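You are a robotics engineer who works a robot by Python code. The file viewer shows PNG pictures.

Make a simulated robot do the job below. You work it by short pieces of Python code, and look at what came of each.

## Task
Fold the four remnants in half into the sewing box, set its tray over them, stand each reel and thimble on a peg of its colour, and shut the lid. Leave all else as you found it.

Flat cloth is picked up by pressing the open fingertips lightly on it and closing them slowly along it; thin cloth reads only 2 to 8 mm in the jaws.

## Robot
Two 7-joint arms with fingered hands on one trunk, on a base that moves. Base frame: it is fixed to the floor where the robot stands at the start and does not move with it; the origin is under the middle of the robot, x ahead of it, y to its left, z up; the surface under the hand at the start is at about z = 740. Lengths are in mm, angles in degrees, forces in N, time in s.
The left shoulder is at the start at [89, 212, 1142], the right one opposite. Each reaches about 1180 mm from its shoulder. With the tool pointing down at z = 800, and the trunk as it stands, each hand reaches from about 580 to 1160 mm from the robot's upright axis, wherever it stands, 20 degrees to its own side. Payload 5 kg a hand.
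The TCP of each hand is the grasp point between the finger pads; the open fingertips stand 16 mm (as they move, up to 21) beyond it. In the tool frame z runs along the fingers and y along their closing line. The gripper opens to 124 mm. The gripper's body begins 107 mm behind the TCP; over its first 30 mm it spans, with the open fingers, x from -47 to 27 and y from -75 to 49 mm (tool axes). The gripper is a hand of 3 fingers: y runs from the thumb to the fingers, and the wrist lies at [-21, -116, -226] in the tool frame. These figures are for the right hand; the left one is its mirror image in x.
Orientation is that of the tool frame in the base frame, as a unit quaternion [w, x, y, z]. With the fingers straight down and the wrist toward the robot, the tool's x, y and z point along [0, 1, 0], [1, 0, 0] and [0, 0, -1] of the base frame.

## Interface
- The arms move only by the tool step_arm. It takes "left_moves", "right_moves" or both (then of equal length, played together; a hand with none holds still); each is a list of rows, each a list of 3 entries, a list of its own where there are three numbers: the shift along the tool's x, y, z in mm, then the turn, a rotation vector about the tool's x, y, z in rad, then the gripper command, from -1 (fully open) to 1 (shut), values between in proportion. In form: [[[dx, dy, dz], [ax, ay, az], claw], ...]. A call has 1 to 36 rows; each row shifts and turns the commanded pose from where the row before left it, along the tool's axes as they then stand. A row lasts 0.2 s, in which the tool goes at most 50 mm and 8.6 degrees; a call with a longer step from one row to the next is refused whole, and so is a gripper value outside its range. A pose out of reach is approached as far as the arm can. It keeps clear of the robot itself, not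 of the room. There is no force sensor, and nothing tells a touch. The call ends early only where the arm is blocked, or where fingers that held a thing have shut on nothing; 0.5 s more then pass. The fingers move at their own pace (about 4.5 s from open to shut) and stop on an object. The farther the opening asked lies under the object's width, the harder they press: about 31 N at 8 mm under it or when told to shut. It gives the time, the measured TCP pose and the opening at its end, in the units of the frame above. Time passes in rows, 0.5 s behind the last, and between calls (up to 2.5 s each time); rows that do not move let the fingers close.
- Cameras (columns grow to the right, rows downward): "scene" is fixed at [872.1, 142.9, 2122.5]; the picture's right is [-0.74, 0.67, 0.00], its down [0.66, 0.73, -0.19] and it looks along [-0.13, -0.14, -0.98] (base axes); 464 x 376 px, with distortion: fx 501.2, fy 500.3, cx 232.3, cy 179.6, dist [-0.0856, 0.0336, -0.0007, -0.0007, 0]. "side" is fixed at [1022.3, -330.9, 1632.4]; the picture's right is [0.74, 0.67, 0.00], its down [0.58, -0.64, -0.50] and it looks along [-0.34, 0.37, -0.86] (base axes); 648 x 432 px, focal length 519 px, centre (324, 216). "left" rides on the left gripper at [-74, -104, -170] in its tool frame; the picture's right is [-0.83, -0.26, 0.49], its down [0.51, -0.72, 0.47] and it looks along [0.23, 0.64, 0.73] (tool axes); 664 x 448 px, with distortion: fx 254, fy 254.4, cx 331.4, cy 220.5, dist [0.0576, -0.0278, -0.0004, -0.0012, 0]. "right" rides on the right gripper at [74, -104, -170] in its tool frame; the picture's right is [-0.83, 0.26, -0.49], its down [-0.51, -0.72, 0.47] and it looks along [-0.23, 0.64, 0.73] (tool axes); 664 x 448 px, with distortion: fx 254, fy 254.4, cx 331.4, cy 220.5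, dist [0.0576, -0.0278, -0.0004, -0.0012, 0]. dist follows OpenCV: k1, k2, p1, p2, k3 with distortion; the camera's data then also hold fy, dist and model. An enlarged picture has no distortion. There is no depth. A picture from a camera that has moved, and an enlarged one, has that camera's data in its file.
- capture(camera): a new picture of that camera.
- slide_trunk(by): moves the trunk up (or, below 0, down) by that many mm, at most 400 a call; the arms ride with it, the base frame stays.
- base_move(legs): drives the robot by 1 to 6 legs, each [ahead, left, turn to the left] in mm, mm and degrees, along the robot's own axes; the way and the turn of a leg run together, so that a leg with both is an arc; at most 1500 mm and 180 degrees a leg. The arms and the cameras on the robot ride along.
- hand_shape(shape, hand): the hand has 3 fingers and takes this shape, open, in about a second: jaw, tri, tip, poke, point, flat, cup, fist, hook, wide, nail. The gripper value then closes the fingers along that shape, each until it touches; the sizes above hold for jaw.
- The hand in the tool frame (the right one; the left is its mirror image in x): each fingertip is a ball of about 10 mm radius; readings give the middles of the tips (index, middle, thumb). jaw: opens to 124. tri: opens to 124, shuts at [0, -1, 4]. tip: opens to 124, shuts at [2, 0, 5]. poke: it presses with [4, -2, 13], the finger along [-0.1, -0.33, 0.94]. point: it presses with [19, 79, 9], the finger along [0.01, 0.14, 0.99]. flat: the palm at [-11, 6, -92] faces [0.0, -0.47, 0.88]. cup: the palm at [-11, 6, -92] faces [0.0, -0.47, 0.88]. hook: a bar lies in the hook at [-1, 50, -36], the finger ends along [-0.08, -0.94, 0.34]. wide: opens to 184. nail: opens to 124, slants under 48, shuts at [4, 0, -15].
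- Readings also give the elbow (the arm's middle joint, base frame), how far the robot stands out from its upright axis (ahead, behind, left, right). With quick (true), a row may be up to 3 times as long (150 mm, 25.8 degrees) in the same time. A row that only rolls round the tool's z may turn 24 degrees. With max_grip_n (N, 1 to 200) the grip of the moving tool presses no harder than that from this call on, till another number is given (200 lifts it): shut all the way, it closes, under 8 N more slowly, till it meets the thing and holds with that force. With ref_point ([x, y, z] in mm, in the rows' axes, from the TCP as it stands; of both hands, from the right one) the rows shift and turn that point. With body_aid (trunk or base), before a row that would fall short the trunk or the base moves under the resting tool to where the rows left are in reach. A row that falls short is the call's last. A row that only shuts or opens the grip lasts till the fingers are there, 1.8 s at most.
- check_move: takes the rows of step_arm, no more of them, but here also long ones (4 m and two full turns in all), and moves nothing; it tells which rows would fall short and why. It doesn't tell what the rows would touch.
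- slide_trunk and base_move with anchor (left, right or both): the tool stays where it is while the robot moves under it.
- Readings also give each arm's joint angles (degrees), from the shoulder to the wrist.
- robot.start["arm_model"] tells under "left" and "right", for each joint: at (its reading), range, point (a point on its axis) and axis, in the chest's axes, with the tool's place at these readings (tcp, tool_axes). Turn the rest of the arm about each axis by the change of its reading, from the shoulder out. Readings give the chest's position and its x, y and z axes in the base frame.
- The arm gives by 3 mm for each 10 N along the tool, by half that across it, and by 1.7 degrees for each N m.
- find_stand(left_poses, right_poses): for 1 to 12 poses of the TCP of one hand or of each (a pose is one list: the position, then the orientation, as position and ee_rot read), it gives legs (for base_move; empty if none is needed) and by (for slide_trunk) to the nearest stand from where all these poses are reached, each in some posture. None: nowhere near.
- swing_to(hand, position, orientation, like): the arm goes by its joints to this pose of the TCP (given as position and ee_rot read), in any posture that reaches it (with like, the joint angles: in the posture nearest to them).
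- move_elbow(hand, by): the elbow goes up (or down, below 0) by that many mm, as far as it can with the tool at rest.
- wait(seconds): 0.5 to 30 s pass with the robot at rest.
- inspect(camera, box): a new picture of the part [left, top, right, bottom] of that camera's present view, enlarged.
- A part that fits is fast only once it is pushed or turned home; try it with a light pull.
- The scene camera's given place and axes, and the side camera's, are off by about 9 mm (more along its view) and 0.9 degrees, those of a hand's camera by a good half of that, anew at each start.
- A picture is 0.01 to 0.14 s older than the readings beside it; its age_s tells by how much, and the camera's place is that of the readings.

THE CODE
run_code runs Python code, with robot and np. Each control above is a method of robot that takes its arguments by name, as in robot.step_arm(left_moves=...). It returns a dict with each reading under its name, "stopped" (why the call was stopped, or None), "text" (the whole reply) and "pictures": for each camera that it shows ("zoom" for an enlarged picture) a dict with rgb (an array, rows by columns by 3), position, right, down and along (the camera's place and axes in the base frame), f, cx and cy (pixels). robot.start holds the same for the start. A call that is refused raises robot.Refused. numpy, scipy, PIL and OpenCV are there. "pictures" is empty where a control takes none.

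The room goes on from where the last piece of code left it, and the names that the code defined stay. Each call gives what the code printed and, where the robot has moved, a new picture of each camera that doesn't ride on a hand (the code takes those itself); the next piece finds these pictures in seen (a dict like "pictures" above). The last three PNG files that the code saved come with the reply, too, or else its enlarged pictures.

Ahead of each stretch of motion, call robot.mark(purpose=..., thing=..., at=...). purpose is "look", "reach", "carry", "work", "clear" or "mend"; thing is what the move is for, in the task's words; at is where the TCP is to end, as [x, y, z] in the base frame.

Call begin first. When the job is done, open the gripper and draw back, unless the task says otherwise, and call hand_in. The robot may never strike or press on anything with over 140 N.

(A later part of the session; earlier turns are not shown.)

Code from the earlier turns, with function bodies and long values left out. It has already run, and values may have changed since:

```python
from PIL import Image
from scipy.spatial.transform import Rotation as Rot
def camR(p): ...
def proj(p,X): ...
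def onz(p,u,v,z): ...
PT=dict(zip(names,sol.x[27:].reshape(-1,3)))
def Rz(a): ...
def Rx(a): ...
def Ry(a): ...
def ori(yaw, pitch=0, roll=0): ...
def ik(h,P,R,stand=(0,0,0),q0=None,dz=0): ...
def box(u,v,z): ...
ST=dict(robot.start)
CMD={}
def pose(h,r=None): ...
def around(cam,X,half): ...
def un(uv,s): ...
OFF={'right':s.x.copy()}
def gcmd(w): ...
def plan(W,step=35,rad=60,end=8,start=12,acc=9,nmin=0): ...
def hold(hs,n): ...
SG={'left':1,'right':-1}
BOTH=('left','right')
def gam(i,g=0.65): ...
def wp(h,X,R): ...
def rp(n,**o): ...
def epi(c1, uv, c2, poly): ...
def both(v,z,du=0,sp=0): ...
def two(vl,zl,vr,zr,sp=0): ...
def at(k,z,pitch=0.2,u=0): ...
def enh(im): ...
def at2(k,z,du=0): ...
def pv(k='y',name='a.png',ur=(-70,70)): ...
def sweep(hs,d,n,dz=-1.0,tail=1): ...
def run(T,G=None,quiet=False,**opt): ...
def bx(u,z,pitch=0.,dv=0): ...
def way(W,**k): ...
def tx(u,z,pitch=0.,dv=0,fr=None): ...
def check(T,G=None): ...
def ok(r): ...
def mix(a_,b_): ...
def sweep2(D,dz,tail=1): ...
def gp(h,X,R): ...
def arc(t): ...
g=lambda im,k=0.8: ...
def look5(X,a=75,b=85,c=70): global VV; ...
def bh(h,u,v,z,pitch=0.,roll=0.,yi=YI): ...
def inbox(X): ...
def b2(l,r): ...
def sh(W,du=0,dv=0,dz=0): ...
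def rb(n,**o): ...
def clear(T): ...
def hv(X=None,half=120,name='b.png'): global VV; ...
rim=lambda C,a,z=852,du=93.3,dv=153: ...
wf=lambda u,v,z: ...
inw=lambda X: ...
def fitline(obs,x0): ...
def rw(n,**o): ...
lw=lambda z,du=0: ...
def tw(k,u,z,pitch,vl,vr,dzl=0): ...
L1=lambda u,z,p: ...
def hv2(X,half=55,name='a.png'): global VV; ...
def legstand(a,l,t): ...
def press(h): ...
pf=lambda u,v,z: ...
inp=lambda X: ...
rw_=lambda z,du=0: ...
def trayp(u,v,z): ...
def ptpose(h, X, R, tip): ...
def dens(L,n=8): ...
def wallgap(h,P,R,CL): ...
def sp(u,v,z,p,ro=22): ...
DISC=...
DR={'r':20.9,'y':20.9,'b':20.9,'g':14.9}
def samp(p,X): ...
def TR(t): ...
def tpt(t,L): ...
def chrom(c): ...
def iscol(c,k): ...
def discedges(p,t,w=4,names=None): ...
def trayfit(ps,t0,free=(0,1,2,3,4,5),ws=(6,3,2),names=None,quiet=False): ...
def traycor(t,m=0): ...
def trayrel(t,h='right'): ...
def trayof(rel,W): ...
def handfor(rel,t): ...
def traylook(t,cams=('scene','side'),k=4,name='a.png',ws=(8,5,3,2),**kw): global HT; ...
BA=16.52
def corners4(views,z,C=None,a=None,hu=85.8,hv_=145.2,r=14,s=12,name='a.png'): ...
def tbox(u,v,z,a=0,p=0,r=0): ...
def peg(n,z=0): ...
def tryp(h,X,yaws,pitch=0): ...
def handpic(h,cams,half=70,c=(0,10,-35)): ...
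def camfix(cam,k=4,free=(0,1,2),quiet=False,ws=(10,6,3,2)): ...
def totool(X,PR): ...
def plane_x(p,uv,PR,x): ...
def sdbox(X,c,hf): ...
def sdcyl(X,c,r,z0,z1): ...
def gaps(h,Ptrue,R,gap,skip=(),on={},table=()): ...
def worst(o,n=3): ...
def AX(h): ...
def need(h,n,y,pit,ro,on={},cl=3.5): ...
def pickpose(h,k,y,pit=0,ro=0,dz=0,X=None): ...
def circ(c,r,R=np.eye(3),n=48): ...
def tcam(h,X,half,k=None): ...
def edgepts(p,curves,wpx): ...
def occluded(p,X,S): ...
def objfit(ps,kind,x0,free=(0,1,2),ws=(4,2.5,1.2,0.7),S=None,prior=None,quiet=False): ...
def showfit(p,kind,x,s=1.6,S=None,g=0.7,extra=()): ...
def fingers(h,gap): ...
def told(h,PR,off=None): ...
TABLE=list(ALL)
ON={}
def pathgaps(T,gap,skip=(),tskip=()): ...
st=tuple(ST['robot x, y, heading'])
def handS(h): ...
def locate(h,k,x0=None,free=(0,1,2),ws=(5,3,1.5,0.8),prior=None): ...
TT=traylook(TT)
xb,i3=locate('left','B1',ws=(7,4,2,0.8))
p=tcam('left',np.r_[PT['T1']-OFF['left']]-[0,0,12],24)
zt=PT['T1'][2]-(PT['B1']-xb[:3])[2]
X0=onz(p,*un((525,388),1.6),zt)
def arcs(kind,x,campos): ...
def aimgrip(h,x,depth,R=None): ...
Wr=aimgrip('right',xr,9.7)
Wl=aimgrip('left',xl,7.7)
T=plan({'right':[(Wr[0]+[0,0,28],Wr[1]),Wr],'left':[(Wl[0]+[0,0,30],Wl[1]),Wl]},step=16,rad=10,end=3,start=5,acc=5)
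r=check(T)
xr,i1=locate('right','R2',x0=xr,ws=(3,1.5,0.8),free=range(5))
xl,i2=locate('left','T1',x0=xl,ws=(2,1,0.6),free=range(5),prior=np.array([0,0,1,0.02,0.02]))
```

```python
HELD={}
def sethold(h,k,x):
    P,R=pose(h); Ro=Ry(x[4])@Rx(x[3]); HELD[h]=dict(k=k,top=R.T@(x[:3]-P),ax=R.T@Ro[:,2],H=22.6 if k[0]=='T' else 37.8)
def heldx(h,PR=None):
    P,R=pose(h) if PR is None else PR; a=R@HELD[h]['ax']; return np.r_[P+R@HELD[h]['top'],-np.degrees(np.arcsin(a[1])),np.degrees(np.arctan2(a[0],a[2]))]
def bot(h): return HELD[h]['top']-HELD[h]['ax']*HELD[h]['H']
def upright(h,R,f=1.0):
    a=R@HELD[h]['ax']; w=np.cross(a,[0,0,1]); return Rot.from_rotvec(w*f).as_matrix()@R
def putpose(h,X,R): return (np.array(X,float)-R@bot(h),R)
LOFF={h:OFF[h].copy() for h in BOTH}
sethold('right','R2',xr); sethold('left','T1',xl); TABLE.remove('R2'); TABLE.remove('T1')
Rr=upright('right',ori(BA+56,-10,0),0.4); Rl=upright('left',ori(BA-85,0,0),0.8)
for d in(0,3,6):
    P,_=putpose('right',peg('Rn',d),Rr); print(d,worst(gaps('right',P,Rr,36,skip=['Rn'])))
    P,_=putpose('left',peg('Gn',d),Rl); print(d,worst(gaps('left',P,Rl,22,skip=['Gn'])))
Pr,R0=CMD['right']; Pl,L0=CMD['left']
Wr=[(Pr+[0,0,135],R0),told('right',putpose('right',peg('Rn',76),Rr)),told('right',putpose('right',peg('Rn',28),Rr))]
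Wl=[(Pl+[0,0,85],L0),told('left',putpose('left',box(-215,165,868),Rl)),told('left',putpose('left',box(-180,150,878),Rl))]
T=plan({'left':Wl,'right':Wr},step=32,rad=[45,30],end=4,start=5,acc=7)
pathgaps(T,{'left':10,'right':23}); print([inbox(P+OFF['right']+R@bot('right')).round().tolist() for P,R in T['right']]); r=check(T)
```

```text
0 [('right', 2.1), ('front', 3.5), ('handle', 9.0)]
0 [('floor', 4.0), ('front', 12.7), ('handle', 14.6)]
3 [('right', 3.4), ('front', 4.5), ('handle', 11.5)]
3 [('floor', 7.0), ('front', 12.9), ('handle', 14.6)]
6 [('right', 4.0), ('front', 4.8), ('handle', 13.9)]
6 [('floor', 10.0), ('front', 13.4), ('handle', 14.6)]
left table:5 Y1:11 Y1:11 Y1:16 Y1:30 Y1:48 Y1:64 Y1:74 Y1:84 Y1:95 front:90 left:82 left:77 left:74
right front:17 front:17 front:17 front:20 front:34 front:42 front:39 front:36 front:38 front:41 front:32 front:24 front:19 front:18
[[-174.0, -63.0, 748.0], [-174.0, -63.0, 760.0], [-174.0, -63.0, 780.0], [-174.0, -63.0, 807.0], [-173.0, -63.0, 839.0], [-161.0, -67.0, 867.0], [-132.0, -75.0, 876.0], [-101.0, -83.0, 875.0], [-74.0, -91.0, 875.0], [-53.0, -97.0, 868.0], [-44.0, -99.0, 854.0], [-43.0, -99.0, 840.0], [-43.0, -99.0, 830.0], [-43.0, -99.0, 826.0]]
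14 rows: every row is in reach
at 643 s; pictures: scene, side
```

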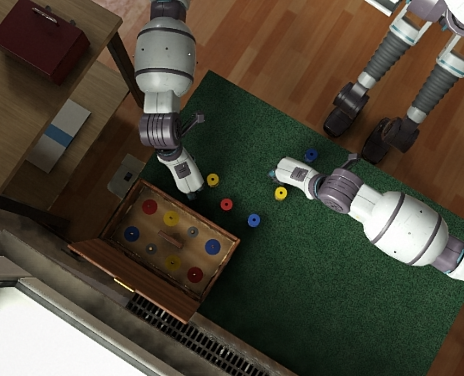

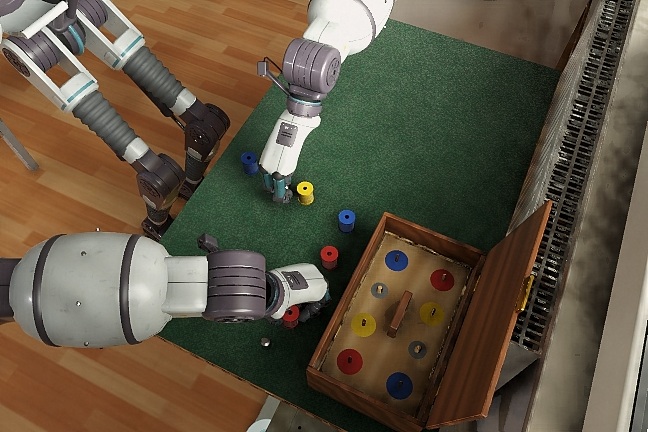

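```python
def pegcheck(h,n,name='a.png',refit=True):
    k=HELD[h]['k']; kind='thimble' if k[0]=='T' else 'reel'
    t0=TT.copy(); t0[:3]-=LOFF[h]
    pt=tcam(h,traycor(t0,6),0,k=4); t=trayfit([pt],t0,free=(0,1,2,3,4,5),ws=(8,5,3,2))
    LOFF[h]=peg(n)-tpt(t,[*DISC[n][:2],0]); Pg=tpt(t,[*DISC[n][:2],0])
    x0=heldx(h); p=tcam(h,x0[:3]-[0,0,30 if kind=='reel' else 20],42 if kind=='reel' else 32); S=handS(h)
    x=objfit([p],kind,x0,free=range(5),ws=(2,1.2,0.7),S=S,prior=np.array([0.15,0.15,0.15,0.04,0.04])*(1 if kind=='reel' else 2)) if refit else x0
    print('moved in grip',(x-x0).round(2)); sethold(h,k,x); P,R=pose(h); b=P+R@bot(h)
    print('true-told',LOFF[h].round(1),'bottom - peg (box axes)',(Rz(BA).T@(b-Pg)).round(2),'lean',x[3:].round(1))
    hp,rp=(22,1.2) if kind=='reel' else (11.5,4)
    im=showfit(p,kind,x,S=S,g=0.6,extra=[circ(Pg,DR[DISC[n][2]]),circ(Pg+[0,0,hp],rp)]); Image.fromarray(im).save(name); return Pg
robot.mark(purpose='carry',thing='red reel',at=list(Wr[-1][0]-[0,0,24]))
run(T)
Pg=pegcheck('right','Rn')
```

```text
t 645.8 stopped None base [-6.9, 46.8, 11.5] chest [63.2, 62.7, 1153.1]
  left [694.   58.4 897.3] meas-cmd [ 1.47 -0.14 -1.37] rot [ 0.02  0.12 -0.18] gap 8.8 tips [[-9.6, 12.5, 3.9], [16.3, 14.3, 3.9], [0.3, -12.4, 2.3]] q [115.0, 29.0, -83.0, 103.0, 87.0, -54.0, -8.0]
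  right [ 897.8 -133.5  856.7] meas-cmd [ 1.54 -0.14 -1.63] rot [-0.16  0.12  0.22] gap 19.8 tips [[8.5, 15.2, 4.0], [-15.5, 19.9, 4.5], [0.8, -20.6, 3.1]] q [111.0, 52.0, -75.0, 74.0, 100.0, -71.0, -42.0]
tray [913.81 -27.5  799.5   16.21  -0.43  -0.37] dr -0.05 rms 0.14 [('right', {'Rn': 28, 'Yn': 48, 'Gn': 56, 'Bn': 56, 'Yf': 32, 'Rf': 57})]
reel [ 902.43 -134.43  863.25   -3.74   -1.98] n 50 inl 31
moved in grip [ 0.87 -0.3  -0.35 -1.74 -3.41]
true-told [-1.6 -5.4 -2. ] bottom - peg (box axes) [ 2.58 -2.65 25.73] lean [-3.7 -2. ]
at 646 s; pictures: scene, side, a.png
```

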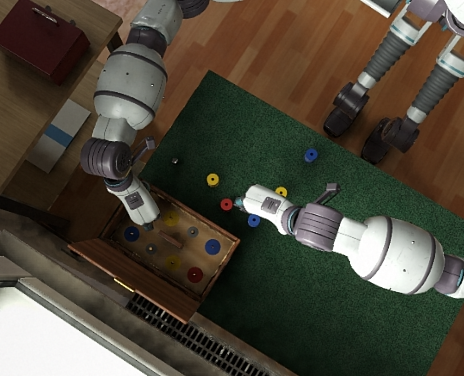

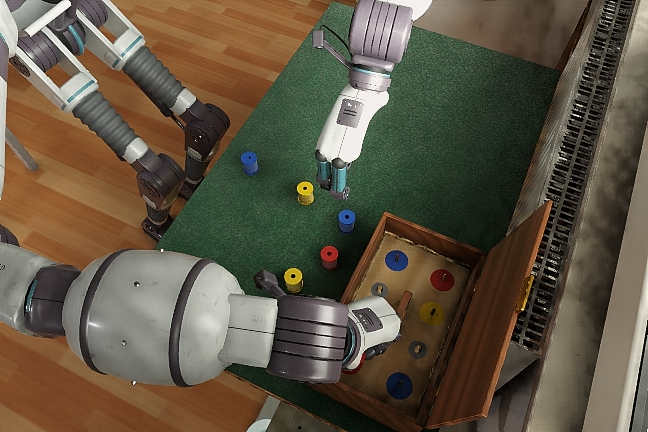

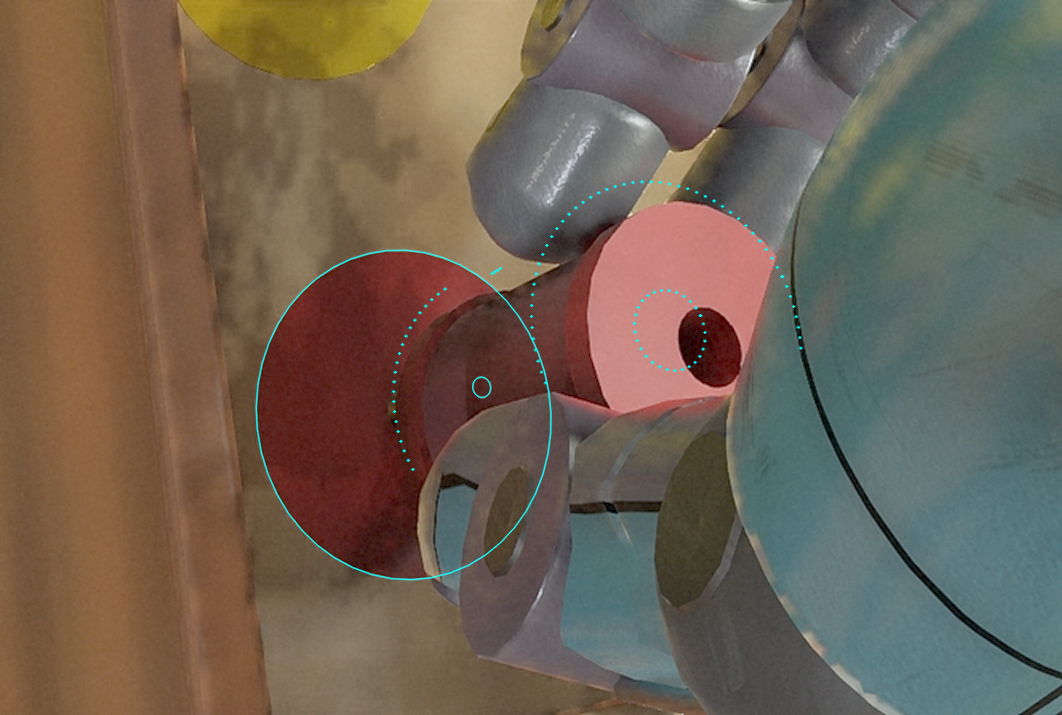

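```python
h='right'
sethold('right','R2',np.r_[902.43-0.87,-134.43+0.3,863.25+0.35,-2.0,1.4])
x0=heldx(h); p=tcam(h,x0[:3]-[0,0,30],42); S=handS(h)
X0=onz(p,*un((710,346),1.6),x0[2]); print(X0-x0[:3])
best=None
for tx in(-8,0,8):
    for ty in(-8,0,8):
        x=objfit([p],'reel',np.r_[X0,x0[3]+tx,x0[4]+ty],free=range(5),ws=(3,2,1.2,0.7),S=S)
x=objfit([p],'reel',np.r_[X0,x0[3],x0[4]+8],free=range(5),ws=(3,2,1.2,0.7),S=S)
Image.fromarray(showfit(p,'reel',x,S=S,g=0.55)).save('a.png')
ps_=around('side',x0[:3]+LOFF[h]-[0,0,20],40); xt=x.copy(); xt[:3]+=LOFF[h]
Image.fromarray(showfit(ps_,'reel',xt,g=0.55)).save('b.png')
pl_=around('left',x0[:3]+LOFF[h]-[0,0,10],45); Image.fromarray(showfit(pl_,'reel',xt,g=0.55)).save('c.png')
```

```text
[ 5.65 -1.29  0.  ]
reel [ 907.89 -135.22  862.44   -7.66    7.21] n 97 inl 90
reel [ 907.89 -135.23  862.44   -7.66    7.21] n 97 inl 90
reel [ 907.88 -135.23  862.46   -7.68    7.22] n 97 inl 90
reel [ 907.88 -135.23  862.46   -7.67    7.22] n 97 inl 90
reel [ 907.88 -135.23  862.46   -7.67    7.22] n 97 inl 90
reel [ 907.88 -135.23  862.46   -7.67    7.22] n 97 inl 90
reel [ 919.66 -130.86  843.94    0.51   -3.11] n 25 inl 21
reel [ 912.65 -133.03  854.43   -4.26    3.25] n 71 inl 54
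reel [ 907.89 -135.23  862.44   -7.66    7.21] n 97 inl 90
reel [ 907.88 -135.23  862.46   -7.67    7.22] n 97 inl 90
at 646 s; pictures: a.png, b.png, c.png
```

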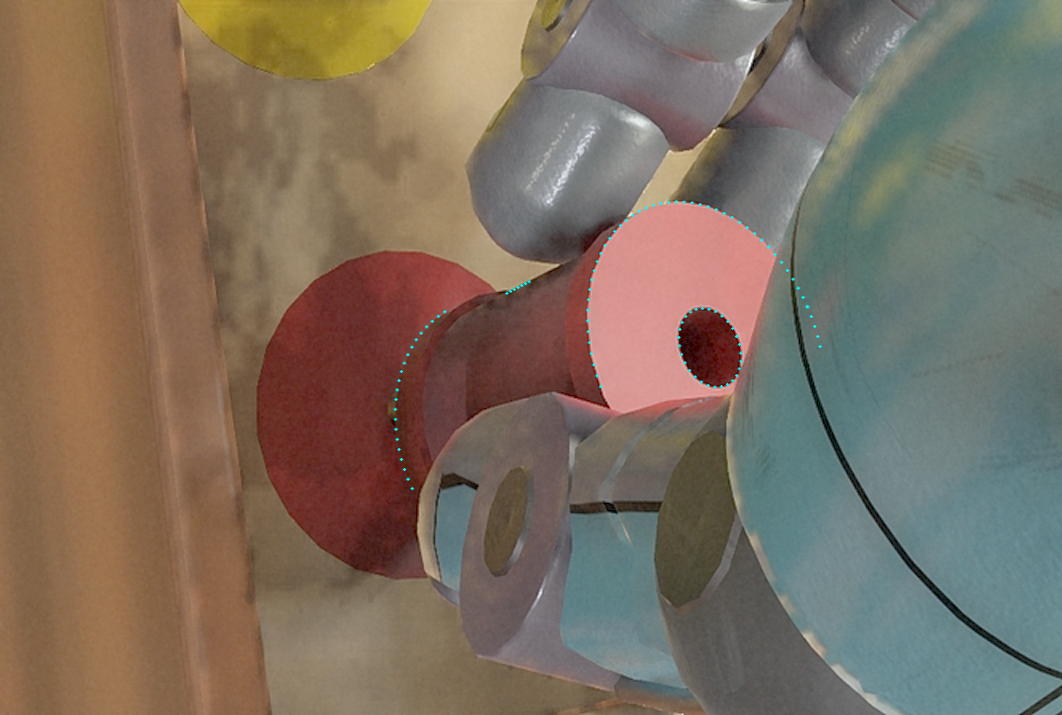

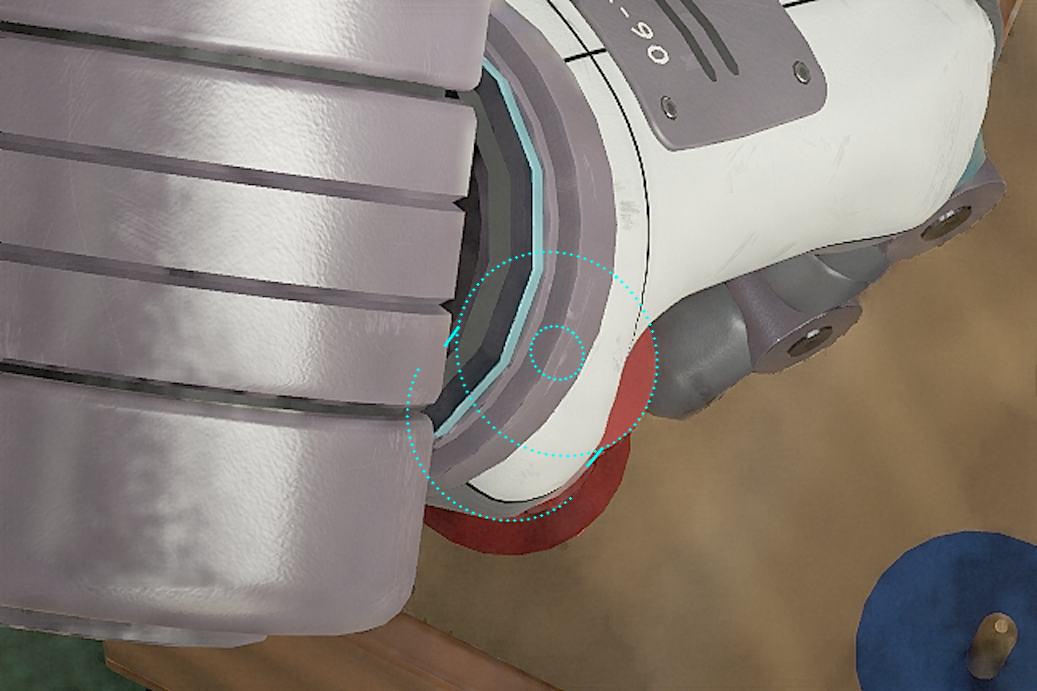

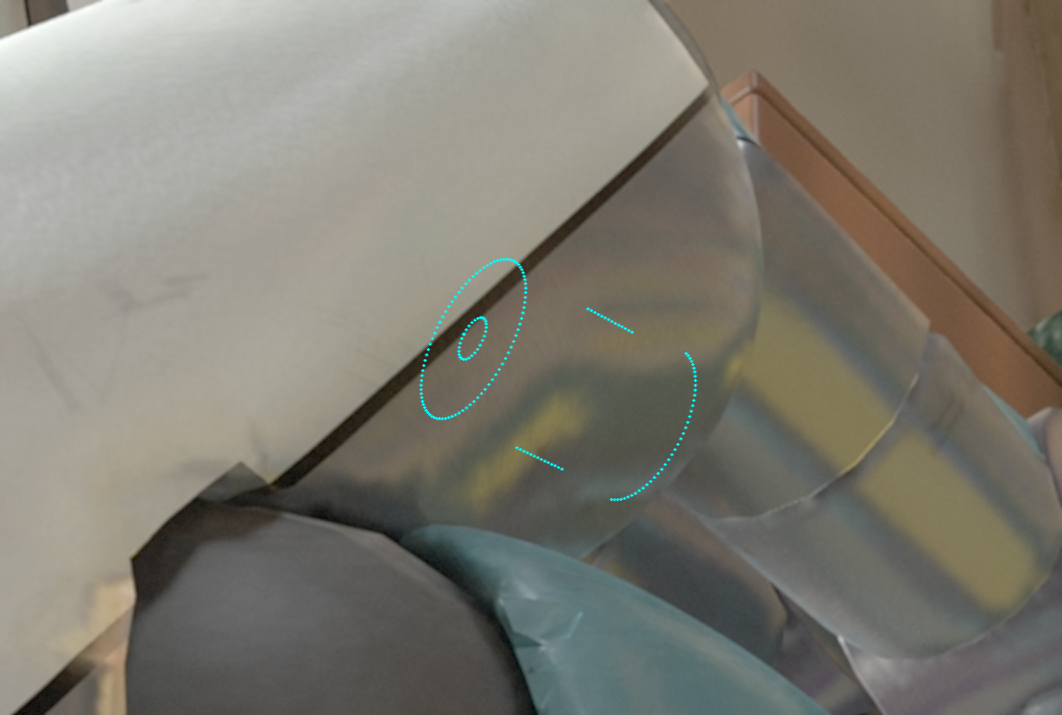

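```python
sethold('right','R2',x); print(HELD['right'])
def options(h,n,yaws,gap,leans=(0,2,3.5),cl=3.0,maxdrop=14):
    out=[]
    for y in yaws:
        R0=upright(h,upright(h,ori(BA+y,0,0)))
        for ln in leans:
            for az in (range(0,360,45) if ln else [0]):
                R=Rot.from_rotvec(np.radians(ln)*np.array([-np.sin(np.radians(BA+az)),np.cos(np.radians(BA+az)),0])).as_matrix()@R0
                for d in range(0,maxdrop+1):
                    P,_=putpose(h,peg(n,d),R); o=gaps(h,P,R,gap,skip=[n],on=ON); fl_=o.pop('floor')
                    if min(o.values())>=cl and fl_>1: out.append((d+0.9*ln,y,ln,az,d,worst(o,2),R)); break
    out.sort(key=lambda c:c[0])
    for c in out[:6]: print(c[1:6])
    return out
op=options('right','Rn',(50,55,60,65,70,75),35)
```

```text
{'k': 'R2', 'top': array([-10.18,   0.46,  -5.82]), 'ax': array([-0.09,  0.01, -1.  ]), 'H': 37.8}
(65, 3.5, 45, 9, [('right', 3.1), ('front', 3.6)])
(65, 2, 45, 12, [('front', 3.1), ('right', 3.5)])
(70, 2, 90, 12, [('right', 3.0), ('front', 5.1)])
(70, 3.5, 45, 11, [('right', 3.2), ('front', 7.1)])
(70, 3.5, 90, 11, [('right', 3.7), ('front', 5.1)])
(75, 3.5, 90, 11, [('right', 3.2), ('front', 8.6)])
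at 646 s; pictures: none, as the robot has not moved
```

```python
def pegcheck(h,n,name='a.png',hole=None):
    k=HELD[h]['k']; kind='thimble' if k[0]=='T' else 'reel'
    t0=TT.copy(); t0[:3]-=LOFF[h]
    pt=tcam(h,traycor(t0,6),0,k=4); t=trayfit([pt],t0,free=(0,1,2,3,4,5),ws=(8,5,3,2))
    LOFF[h]=peg(n)-tpt(t,[*DISC[n][:2],0]); Pg=tpt(t,[*DISC[n][:2],0])
    x0=heldx(h); p=tcam(h,x0[:3]-[0,0,30 if kind=='reel' else 20],42 if kind=='reel' else 32); S=handS(h)
    x=refit(p,kind,x0,S,hole)
    print('moved in grip',(x-x0).round(2)); sethold(h,k,x); P,R=pose(h); b=P+R@bot(h)
    print('true-told',LOFF[h].round(1),'bottom - peg (box axes)',(Rz(BA).T@(b-Pg)).round(2),'lean',x[3:].round(1))
    hp,rp=(22,1.2) if kind=='reel' else (11.5,4)
    im=showfit(p,kind,x,S=S,g=0.6,extra=[circ(Pg,DR[DISC[n][2]]),circ(Pg+[0,0,hp],rp)]); Image.fromarray(im).save(name); return Pg
def score(p,kind,x,S):
    cp=np.array(p['position']); cv=arcs(kind,x,cp); sc=p['f']/np.linalg.norm(x[:3]-cp); oc=[occluded(p,c,S) for c in cv]; uv=[proj(p,c) for c in cv]
    return sum(min(g,25) for a,i,m,n,g in edgepts(p,cv,1.0*sc) if not oc[a][i] and abs((uv[a][i]-m)@n)/sc<0.25)
def refit(p,kind,x0,S,hole=None):
    cr=camR(p); st_=[np.zeros(3)]+[3.0*(np.cos(a)*cr[0]+np.sin(a)*cr[1]) for a in np.radians(np.arange(0,360,60))]
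    if hole is not None: st_=[onz(p,*un(hole,1.6),x0[2])-x0[:3]]
    pr=np.array([0.03,0.03,0.03,0.01,0.01]) if kind=='reel' else np.array([0.05,0.05,0.4,0.02,0.02]); best=None
    for d in st_:
        try: x=objfit([p],kind,np.r_[x0[:3]+d,x0[3:]],free=range(5),ws=(3,2,1.2,0.7) if kind=='reel' else (2,1.2,0.7),S=S,prior=pr,quiet=True)
        except Exception as e: continue
        s=score(p,kind,x,S)
        if best is None or s>best[0]: best=(s,x)
    print(kind,best[1].round(2),'score',round(best[0])); return best[1]
def servo(h,X,R):
    """command that brings the held thing's bottom to X (told frame), allowing for the present servo error"""
    Pm,Rm=pose(h); dR=Rm@CMD[h][1].T; P,_=putpose(h,X,R)
    return (P-(Pm-CMD[h][0]),dR.T@R)
Rn_=op[0][6]
W=servo('right',Pg+[0,0,26],Rn_)
T=plan({'right':[W]},step=12,end=4,start=4,acc=4); pathgaps(T,22); r=check(T)
if ok(r):
    run(T); Pg=pegcheck('right','Rn')
```

```text
right front:18 front:18 front:18 front:17 front:17 front:16 front:16 front:16 front:16
9 rows: every row is in reach

t 647.9 stopped None base [-6.9, 46.8, 11.5] chest [63.0, 62.7, 1153.2]
  right [ 891.4 -132.5  857.2] meas-cmd [ 1.11 -0.27 -1.54] rot [-0.2   0.11 -0.05] gap 20.5 tips [[8.5, 15.2, 4.0], [-15.5, 19.9, 4.5], [0.8, -20.6, 3.1]] q [108.0, 54.0, -71.0, 76.0, 105.0, -69.0, -55.0]
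tray [913.77 -27.3  799.49  16.18  -0.43  -0.3 ] dr -0.07 rms 0.27 [('right', {'Rn': 18, 'Yn': 42, 'Gn': 46, 'Bn': 47, 'Yf': 3, 'Rf': 52})]
reel [ 901.51 -133.18  863.45   -3.13    2.52] score 2249
moved in grip [ 0.33  0.05 -0.2  -0.02  0.85]
true-told [-1.5 -5.7 -1.8] bottom - peg (box axes) [-0.64 -0.19 26.05] lean [-3.1  2.5]
at 648 s; pictures: scene, side, a.png
```

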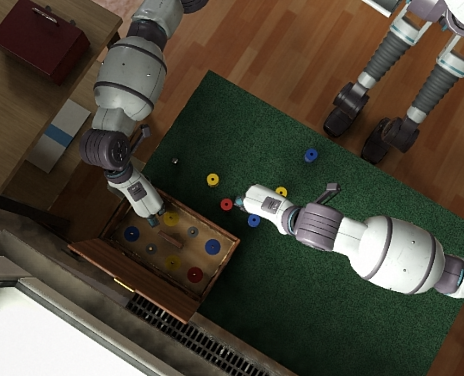

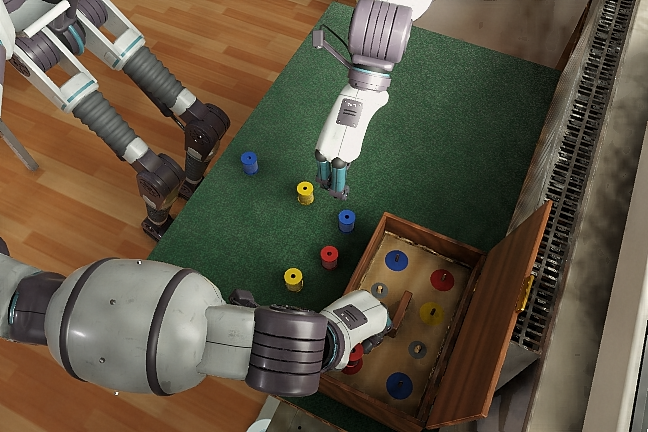

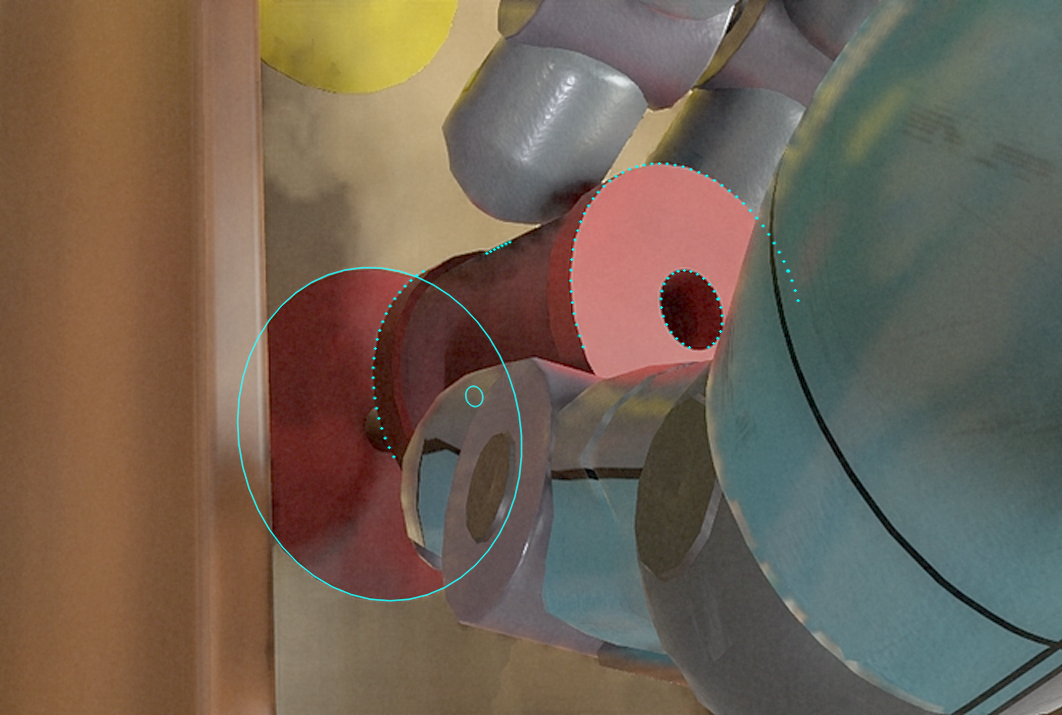

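```python
P,R=CMD['right']
T=plan({'right':[(P+[0,0,-17],R)]},step=5,end=2,start=2,acc=2)
run(T); Pg=pegcheck('right','Rn'); P,R=pose('right'); print(worst(gaps('right',P+LOFF['right'],R,35,skip=['Rn'])))
```

```text
t 649.6 stopped None base [-6.9, 46.8, 11.5] chest [62.9, 62.7, 1153.2]
  right [ 891.6 -132.2  840.5] meas-cmd [ 1.31  0.03 -1.24] rot [-0.19  0.22 -0.17] gap 20.5 tips [[8.5, 15.2, 4.0], [-15.5, 19.9, 4.5], [0.8, -20.6, 3.1]] q [106.0, 54.0, -71.0, 76.0, 104.0, -68.0, -55.0]
tray [913.92 -27.02 799.49  16.14  -0.48  -0.31] dr -0.05 rms 0.27 [('right', {'Rn': 9, 'Yn': 28, 'Gn': 37, 'Bn': 43, 'Rf': 49})]
reel [ 901.86 -132.86  846.53   -2.9     3.08] score 1907
moved in grip [ 0.13  0.05 -0.21  0.21  0.44]
true-told [-1.6 -5.9 -1.8] bottom - peg (box axes) [-0.69  0.02  9.17] lean [-2.9  3.1]
[('front', 3.1), ('right', 3.2), ('handle', 15.9)]
at 650 s; pictures: scene, side, a.png
```

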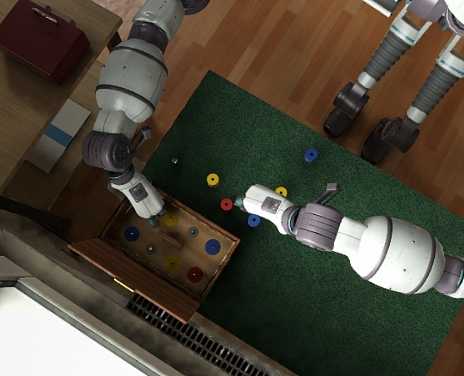

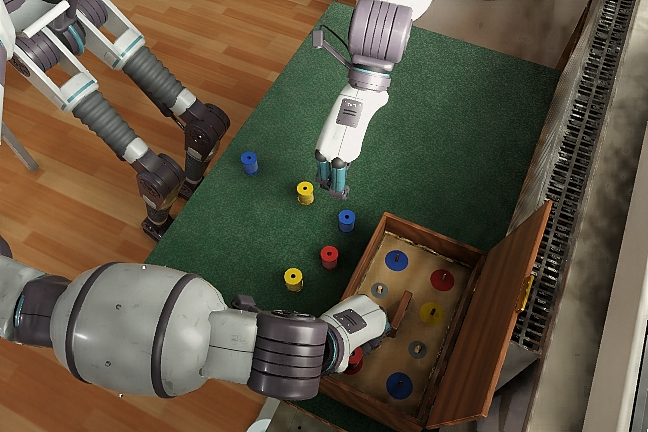

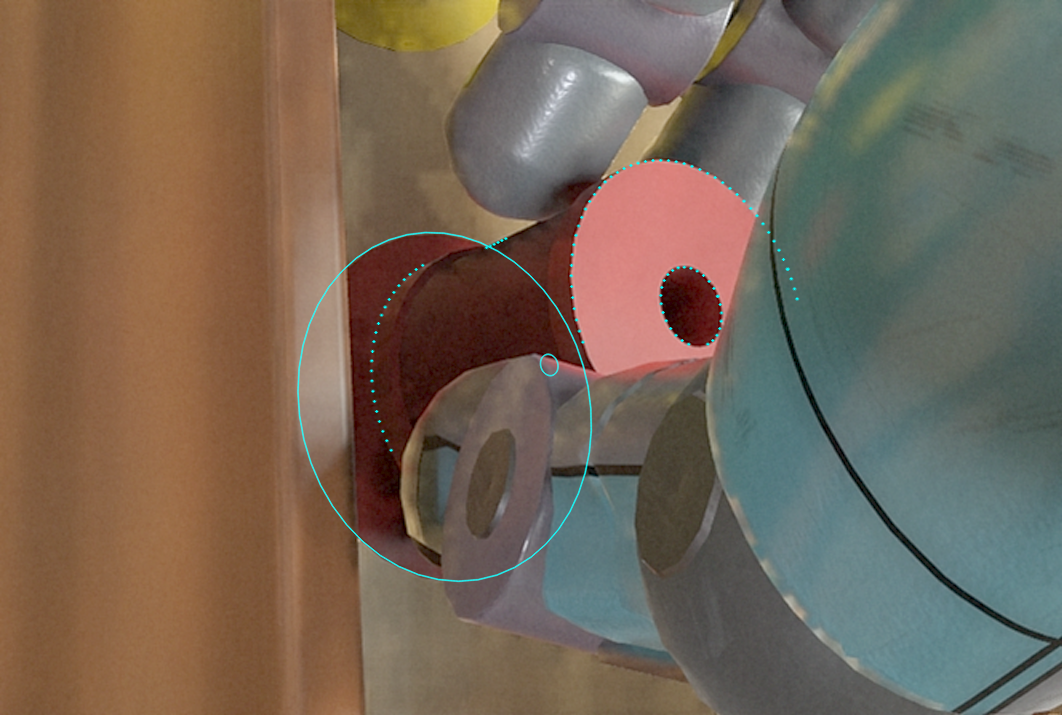

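```python
def seated(h,n,k,name='b.png'):
    kind='thimble' if k[0]=='T' else 'reel'; H=22.6 if k[0]=='T' else 37.8
    x0=np.r_[peg(n,H)-LOFF[h],0,0]; p=tcam(h,x0[:3]-[0,0,H/2],36); S=handS(h); x=refit(p,kind,x0,S)
    print('off the seat (box axes)',(Rz(BA).T@(x[:3]-x0[:3])).round(1),'lean',x[3:].round(1))
    Image.fromarray(showfit(p,kind,x,S=S,g=0.55)).save(name); return x
P,R=CMD['right']
robot.mark(purpose='clear',thing='red reel',at=list(P+[0,0,60]))
run(hold(['right'],1),gcmd(35))
seated('right','Rn','R2','a.png')
```

```text
t 651.0 stopped None base [-6.9, 46.8, 11.5] chest [62.9, 62.7, 1153.2]
  right [ 891.6 -132.2  840.8] meas-cmd [ 1.31  0.03 -0.94] rot [-0.2   0.1  -0.17] gap 35.9 tips [[8.6, 25.8, 4.5], [-15.4, 27.7, 5.2], [-0.4, -28.9, 3.7]] q [106.0, 54.0, -71.0, 76.0, 104.0, -68.0, -55.0]
reel [ 901.93 -133.    834.3     1.09   -1.05] score 1946
off the seat (box axes) [ 1.8  1.1 -3.2] lean [ 1.1 -1.1]
at 651 s; pictures: scene, side, a.png
```

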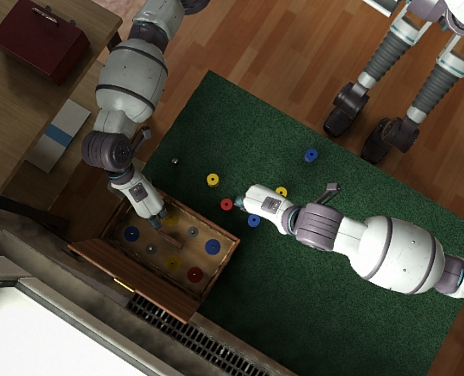

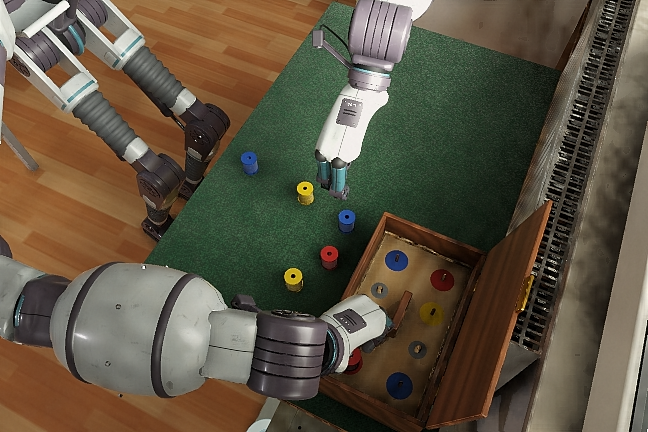

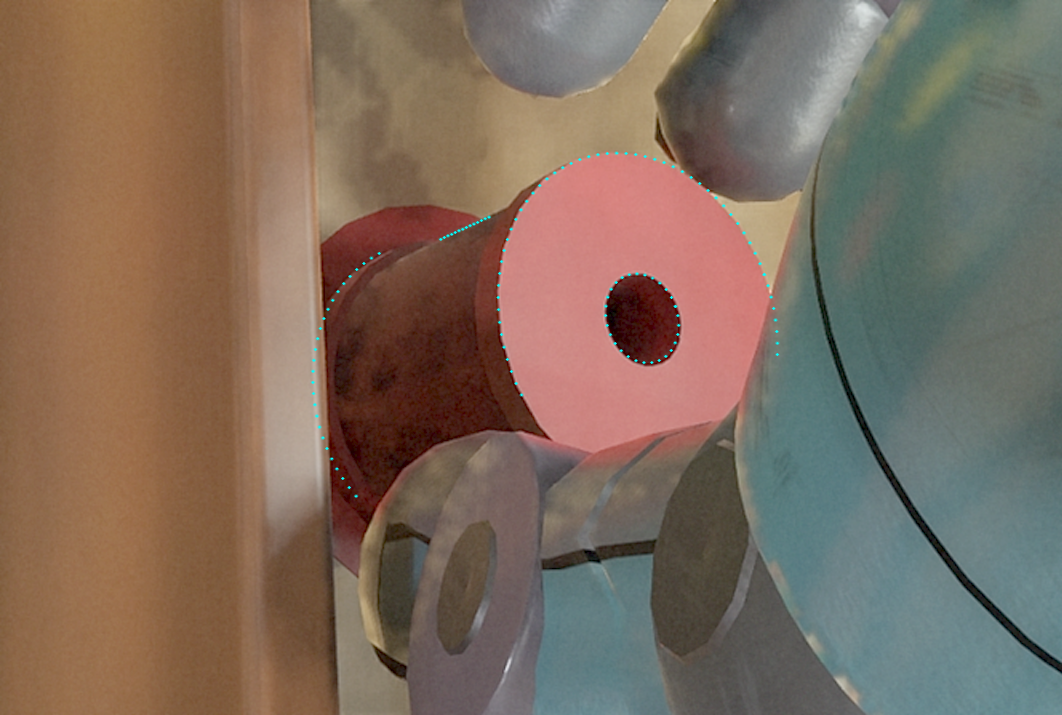

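```python
ON['Rn']='R2'
def armS(h,P,R,gap=36):
    S=fingers(h,gap); S=S[S[:,3]>0]; W=np.c_[P+S[:,:3]@R.T,S[:,3]]
    q,e,m,pts=ik(h,P,R,st,q0=ST[h+'_joint angles']); el,wr=pts[3],P+R@[21*SG[h],-116,-226]
    return np.vstack([W]+[np.r_[wr+(el-wr)*t,55+20*min(1,t*3)] for t in np.linspace(0,1,9)]),e,m
def apart(T):
    n=len(list(T.values())[0]); o=[]; ms=[]
    for i in range(n):
        (A,ea,ma),(B,eb,mb)=[armS(h,*(T[h][i] if h in T else CMD[h])) for h in BOTH]
        o.append(round((np.linalg.norm(A[:,None,:3]-B[None,:,:3],axis=2)-A[:,None,3]-B[None,:,3]).min())); ms.append(min(ma,mb))
    print('apart',o,'joint margin',round(min(ms)))
Pr,R0=CMD['right']
Hr=told('right',pickpose('right','T2',60,2,0,dz=42),LOFF['right'])
Wr=[(Pr+[0,0,62],R0),(Hr[0]+[0,0,100],Hr[1]),Hr]
Wl=[told('left',putpose('left',box(-110,85,880),Rl),LOFF['left']),told('left',putpose('left',peg('Gn',78),Rl),LOFF['left']),told('left',putpose('left',peg('Gn',18),Rl),LOFF['left'])]
T=plan({'left':Wl,'right':Wr},step=30,rad=[28,35],end=4,start=6,acc=6)
pathgaps(T,{'left':10,'right':35}); apart(T); print([inbox(P+LOFF['left']+R@bot('left')).round().tolist() for P,R in T['left']]); r=check(T)
```

```text
left front:71 front:64 front:54 front:42 front:34 front:32 front:30 front:30 front:31 front:28 front:21 front:18 front:16 handle:15 Gn:14 Gn:12
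right Rn:4 Rn:7 front:15 front:24 front:36 front:35 front:35 front:38 front:52 front:56 front:50 front:47 front:41 T2:39 T2:32 T2:29
apart [147, 136, 121, 101, 72, 46, 39, 47, 61, 81, 85, 87, 88, 89, 90, 91] joint margin 32
[[-176.0, 146.0, 878.0], [-167.0, 138.0, 878.0], [-154.0, 126.0, 879.0], [-137.0, 110.0, 879.0], [-116.0, 91.0, 880.0], [-97.0, 75.0, 879.0], [-85.0, 64.0, 878.0], [-72.0, 54.0, 877.0], [-59.0, 44.0, 876.0], [-49.0, 36.0, 867.0], [-48.0, 34.0, 852.0], [-48.0, 34.0, 840.0], [-48.0, 34.0, 830.0], [-48.0, 34.0, 823.0], [-48.0, 34.0, 818.0], [-48.0, 34.0, 816.0]]
16 rows: every row is in reach
at 651 s; pictures: scene, side
```

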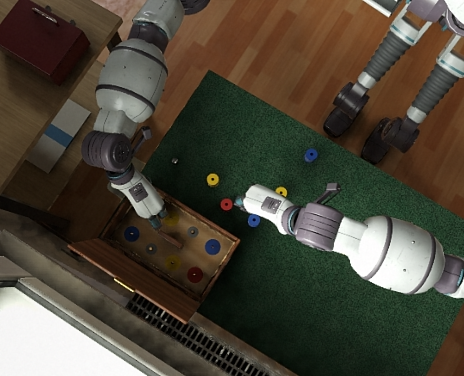

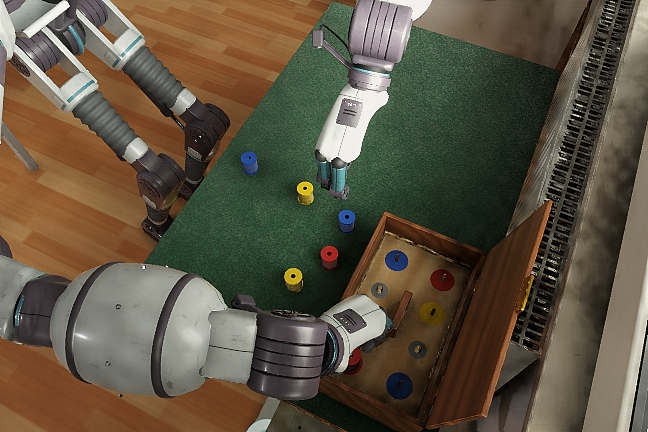

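```python
robot.mark(purpose='carry',thing='thimble',at=list(Wl[-1][0]-[0,0,16]))
run(T,{'left':1.0,'right':[gcmd(35)]*6+[gcmd(30)]})
Pg=pegcheck('left','Gn')
p=tcam('right',PT['T2']-LOFF['right']-[0,0,12],24); Image.fromarray(showfit(p,'thimble',np.r_[PT['T2']-LOFF['right'],0,0],S=handS('right'))).save('b.png')
ps_=around('side',peg('Rn',20),40); Image.fromarray(showfit(ps_,'reel',np.r_[peg('Rn',37.8),0,0],g=0.55)).save('c.png')
```

```text
t 654.5 stopped None base [-6.9, 46.8, 11.5] chest [62.9, 62.5, 1152.1]
  left [853.1 -14.8 835.7] meas-cmd [ 0.88 -0.03 -0.83] rot [ 0.04  0.01 -0.18] gap 8.6 tips [[-7.5, 13.0, 4.8], [15.0, 13.0, 4.4], [-0.4, -13.9, 2.4]] q [112.0, 9.0, -82.0, 68.0, 93.0, -53.0, -28.0]
  right [ 763.2 -197.6  801.3] meas-cmd [ 1.41 -0.39 -0.96] rot [-0.14  0.14  0.04] gap 29.6 tips [[9.2, 24.6, 5.2], [-14.6, 24.1, 4.2], [0.2, -25.5, 4.6]] q [97.0, 72.0, -71.0, 96.0, 111.0, -58.0, -52.0]
tray [910.38 -33.66 797.78  16.25  -0.22   0.51] dr -0.11 rms 0.11 [('left', {'Rn': 22, 'Yn': 15, 'Gn': 30, 'Bn': 57, 'Yf': 28, 'Rf': 57})]
thimble [857.37 -14.89 839.98   0.19  -3.41] score 791
moved in grip [-1.25  1.25 -0.04 -0.53 -4.24]
true-told [ 1.6  0.7 -0. ] bottom - peg (box axes) [ 3.46 -1.37 19.52] lean [ 0.2 -3.4]
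at 655 s; pictures: scene, side, a.png, b.png, c.png
```

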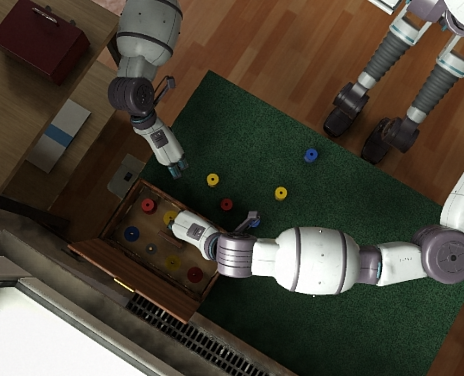

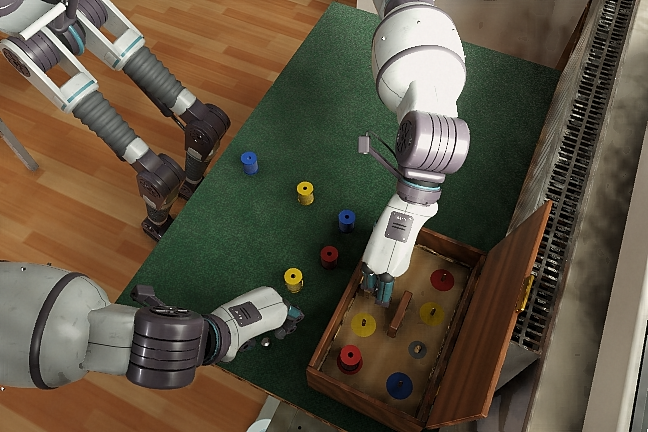

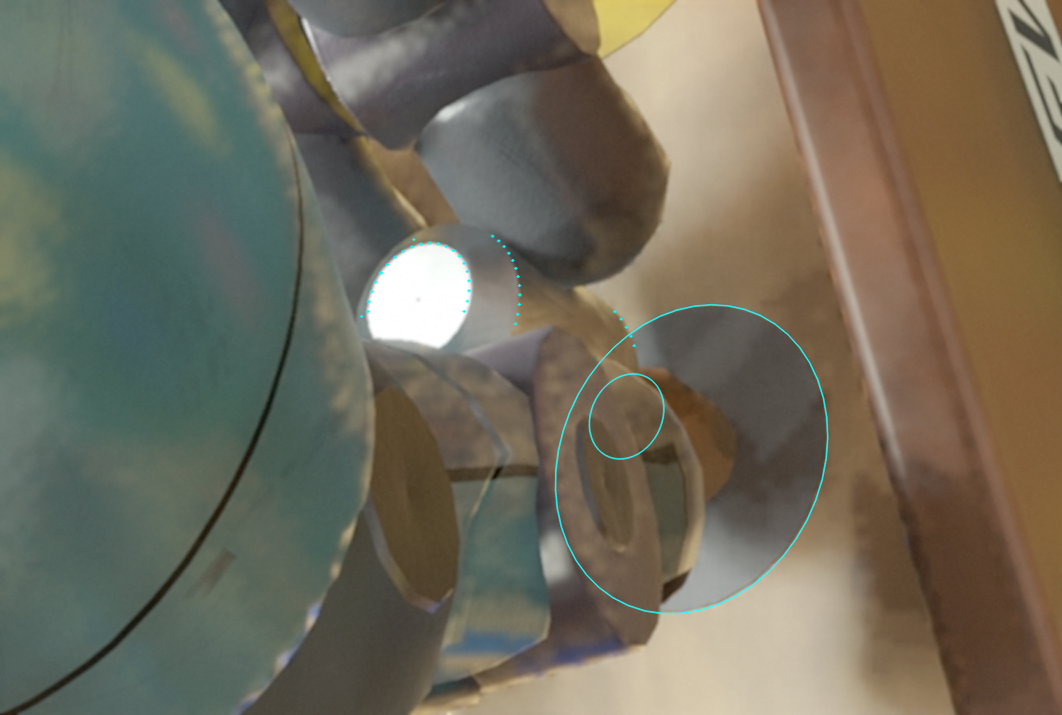

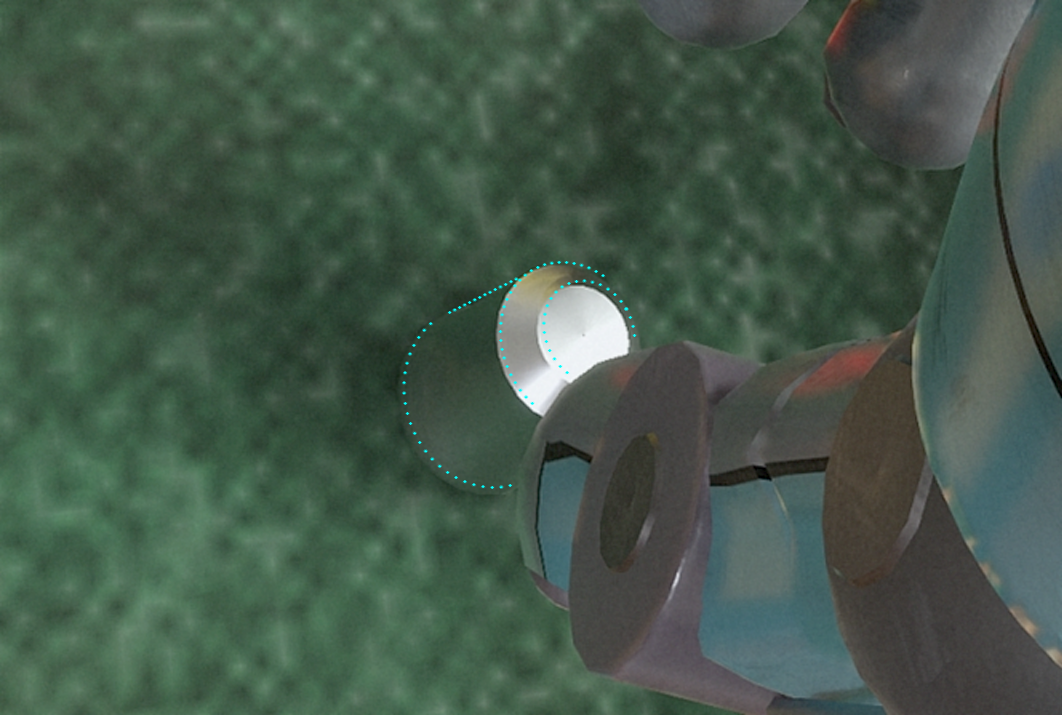

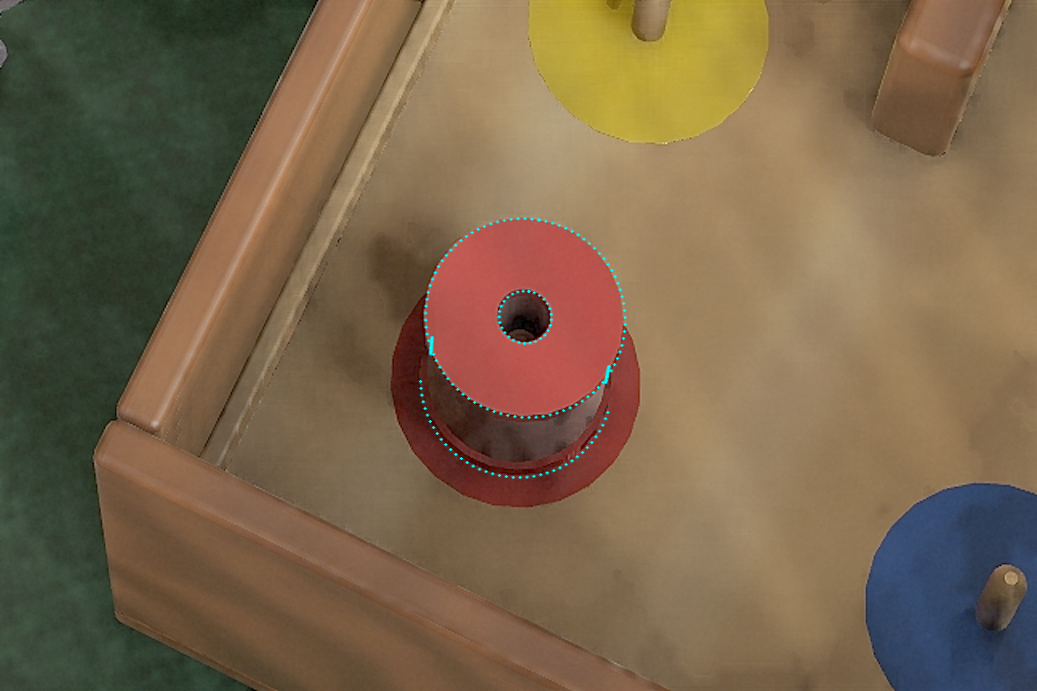

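```python
H=HELD['left']; print(H, 'axis at z=4:',H['top']+H['ax']*(4-H['top'][2])/H['ax'][2],'bottom',bot('left'))
x=heldx('left'); xt=x.copy(); xt[:3]+=LOFF['left']
ims=[]
for c in('side','scene'):
    p=around(c,xt[:3]-[0,0,12],30); ims.append(showfit(p,'thimble',xt,g=0.55,s=1.6 if c=='side' else 1.6*648/464)[:690,:1036])
Image.fromarray(np.vstack(ims)).save('a.png')
xr_=xt.copy(); xr_[:3]-=LOFF['right']; p=tcam('right',xr_[:3],40); Image.fromarray(showfit(p,'thimble',xr_,g=0.55)).save('b.png')
p=tcam('left',x[:3]-[0,0,12],18); Image.fromarray(showfit(p,'thimble',x,g=0.8)).save('c.png')
```

```text
{'k': 'T1', 'top': array([ 4.1 ,  1.9 , -4.02]), 'ax': array([-0.02,  0.05, -1.  ]), 'H': 22.6} axis at z=4: [4.26 1.54 4.  ] bottom [ 4.54  0.88 18.55]
at 655 s; pictures: a.png, b.png, c.png
```

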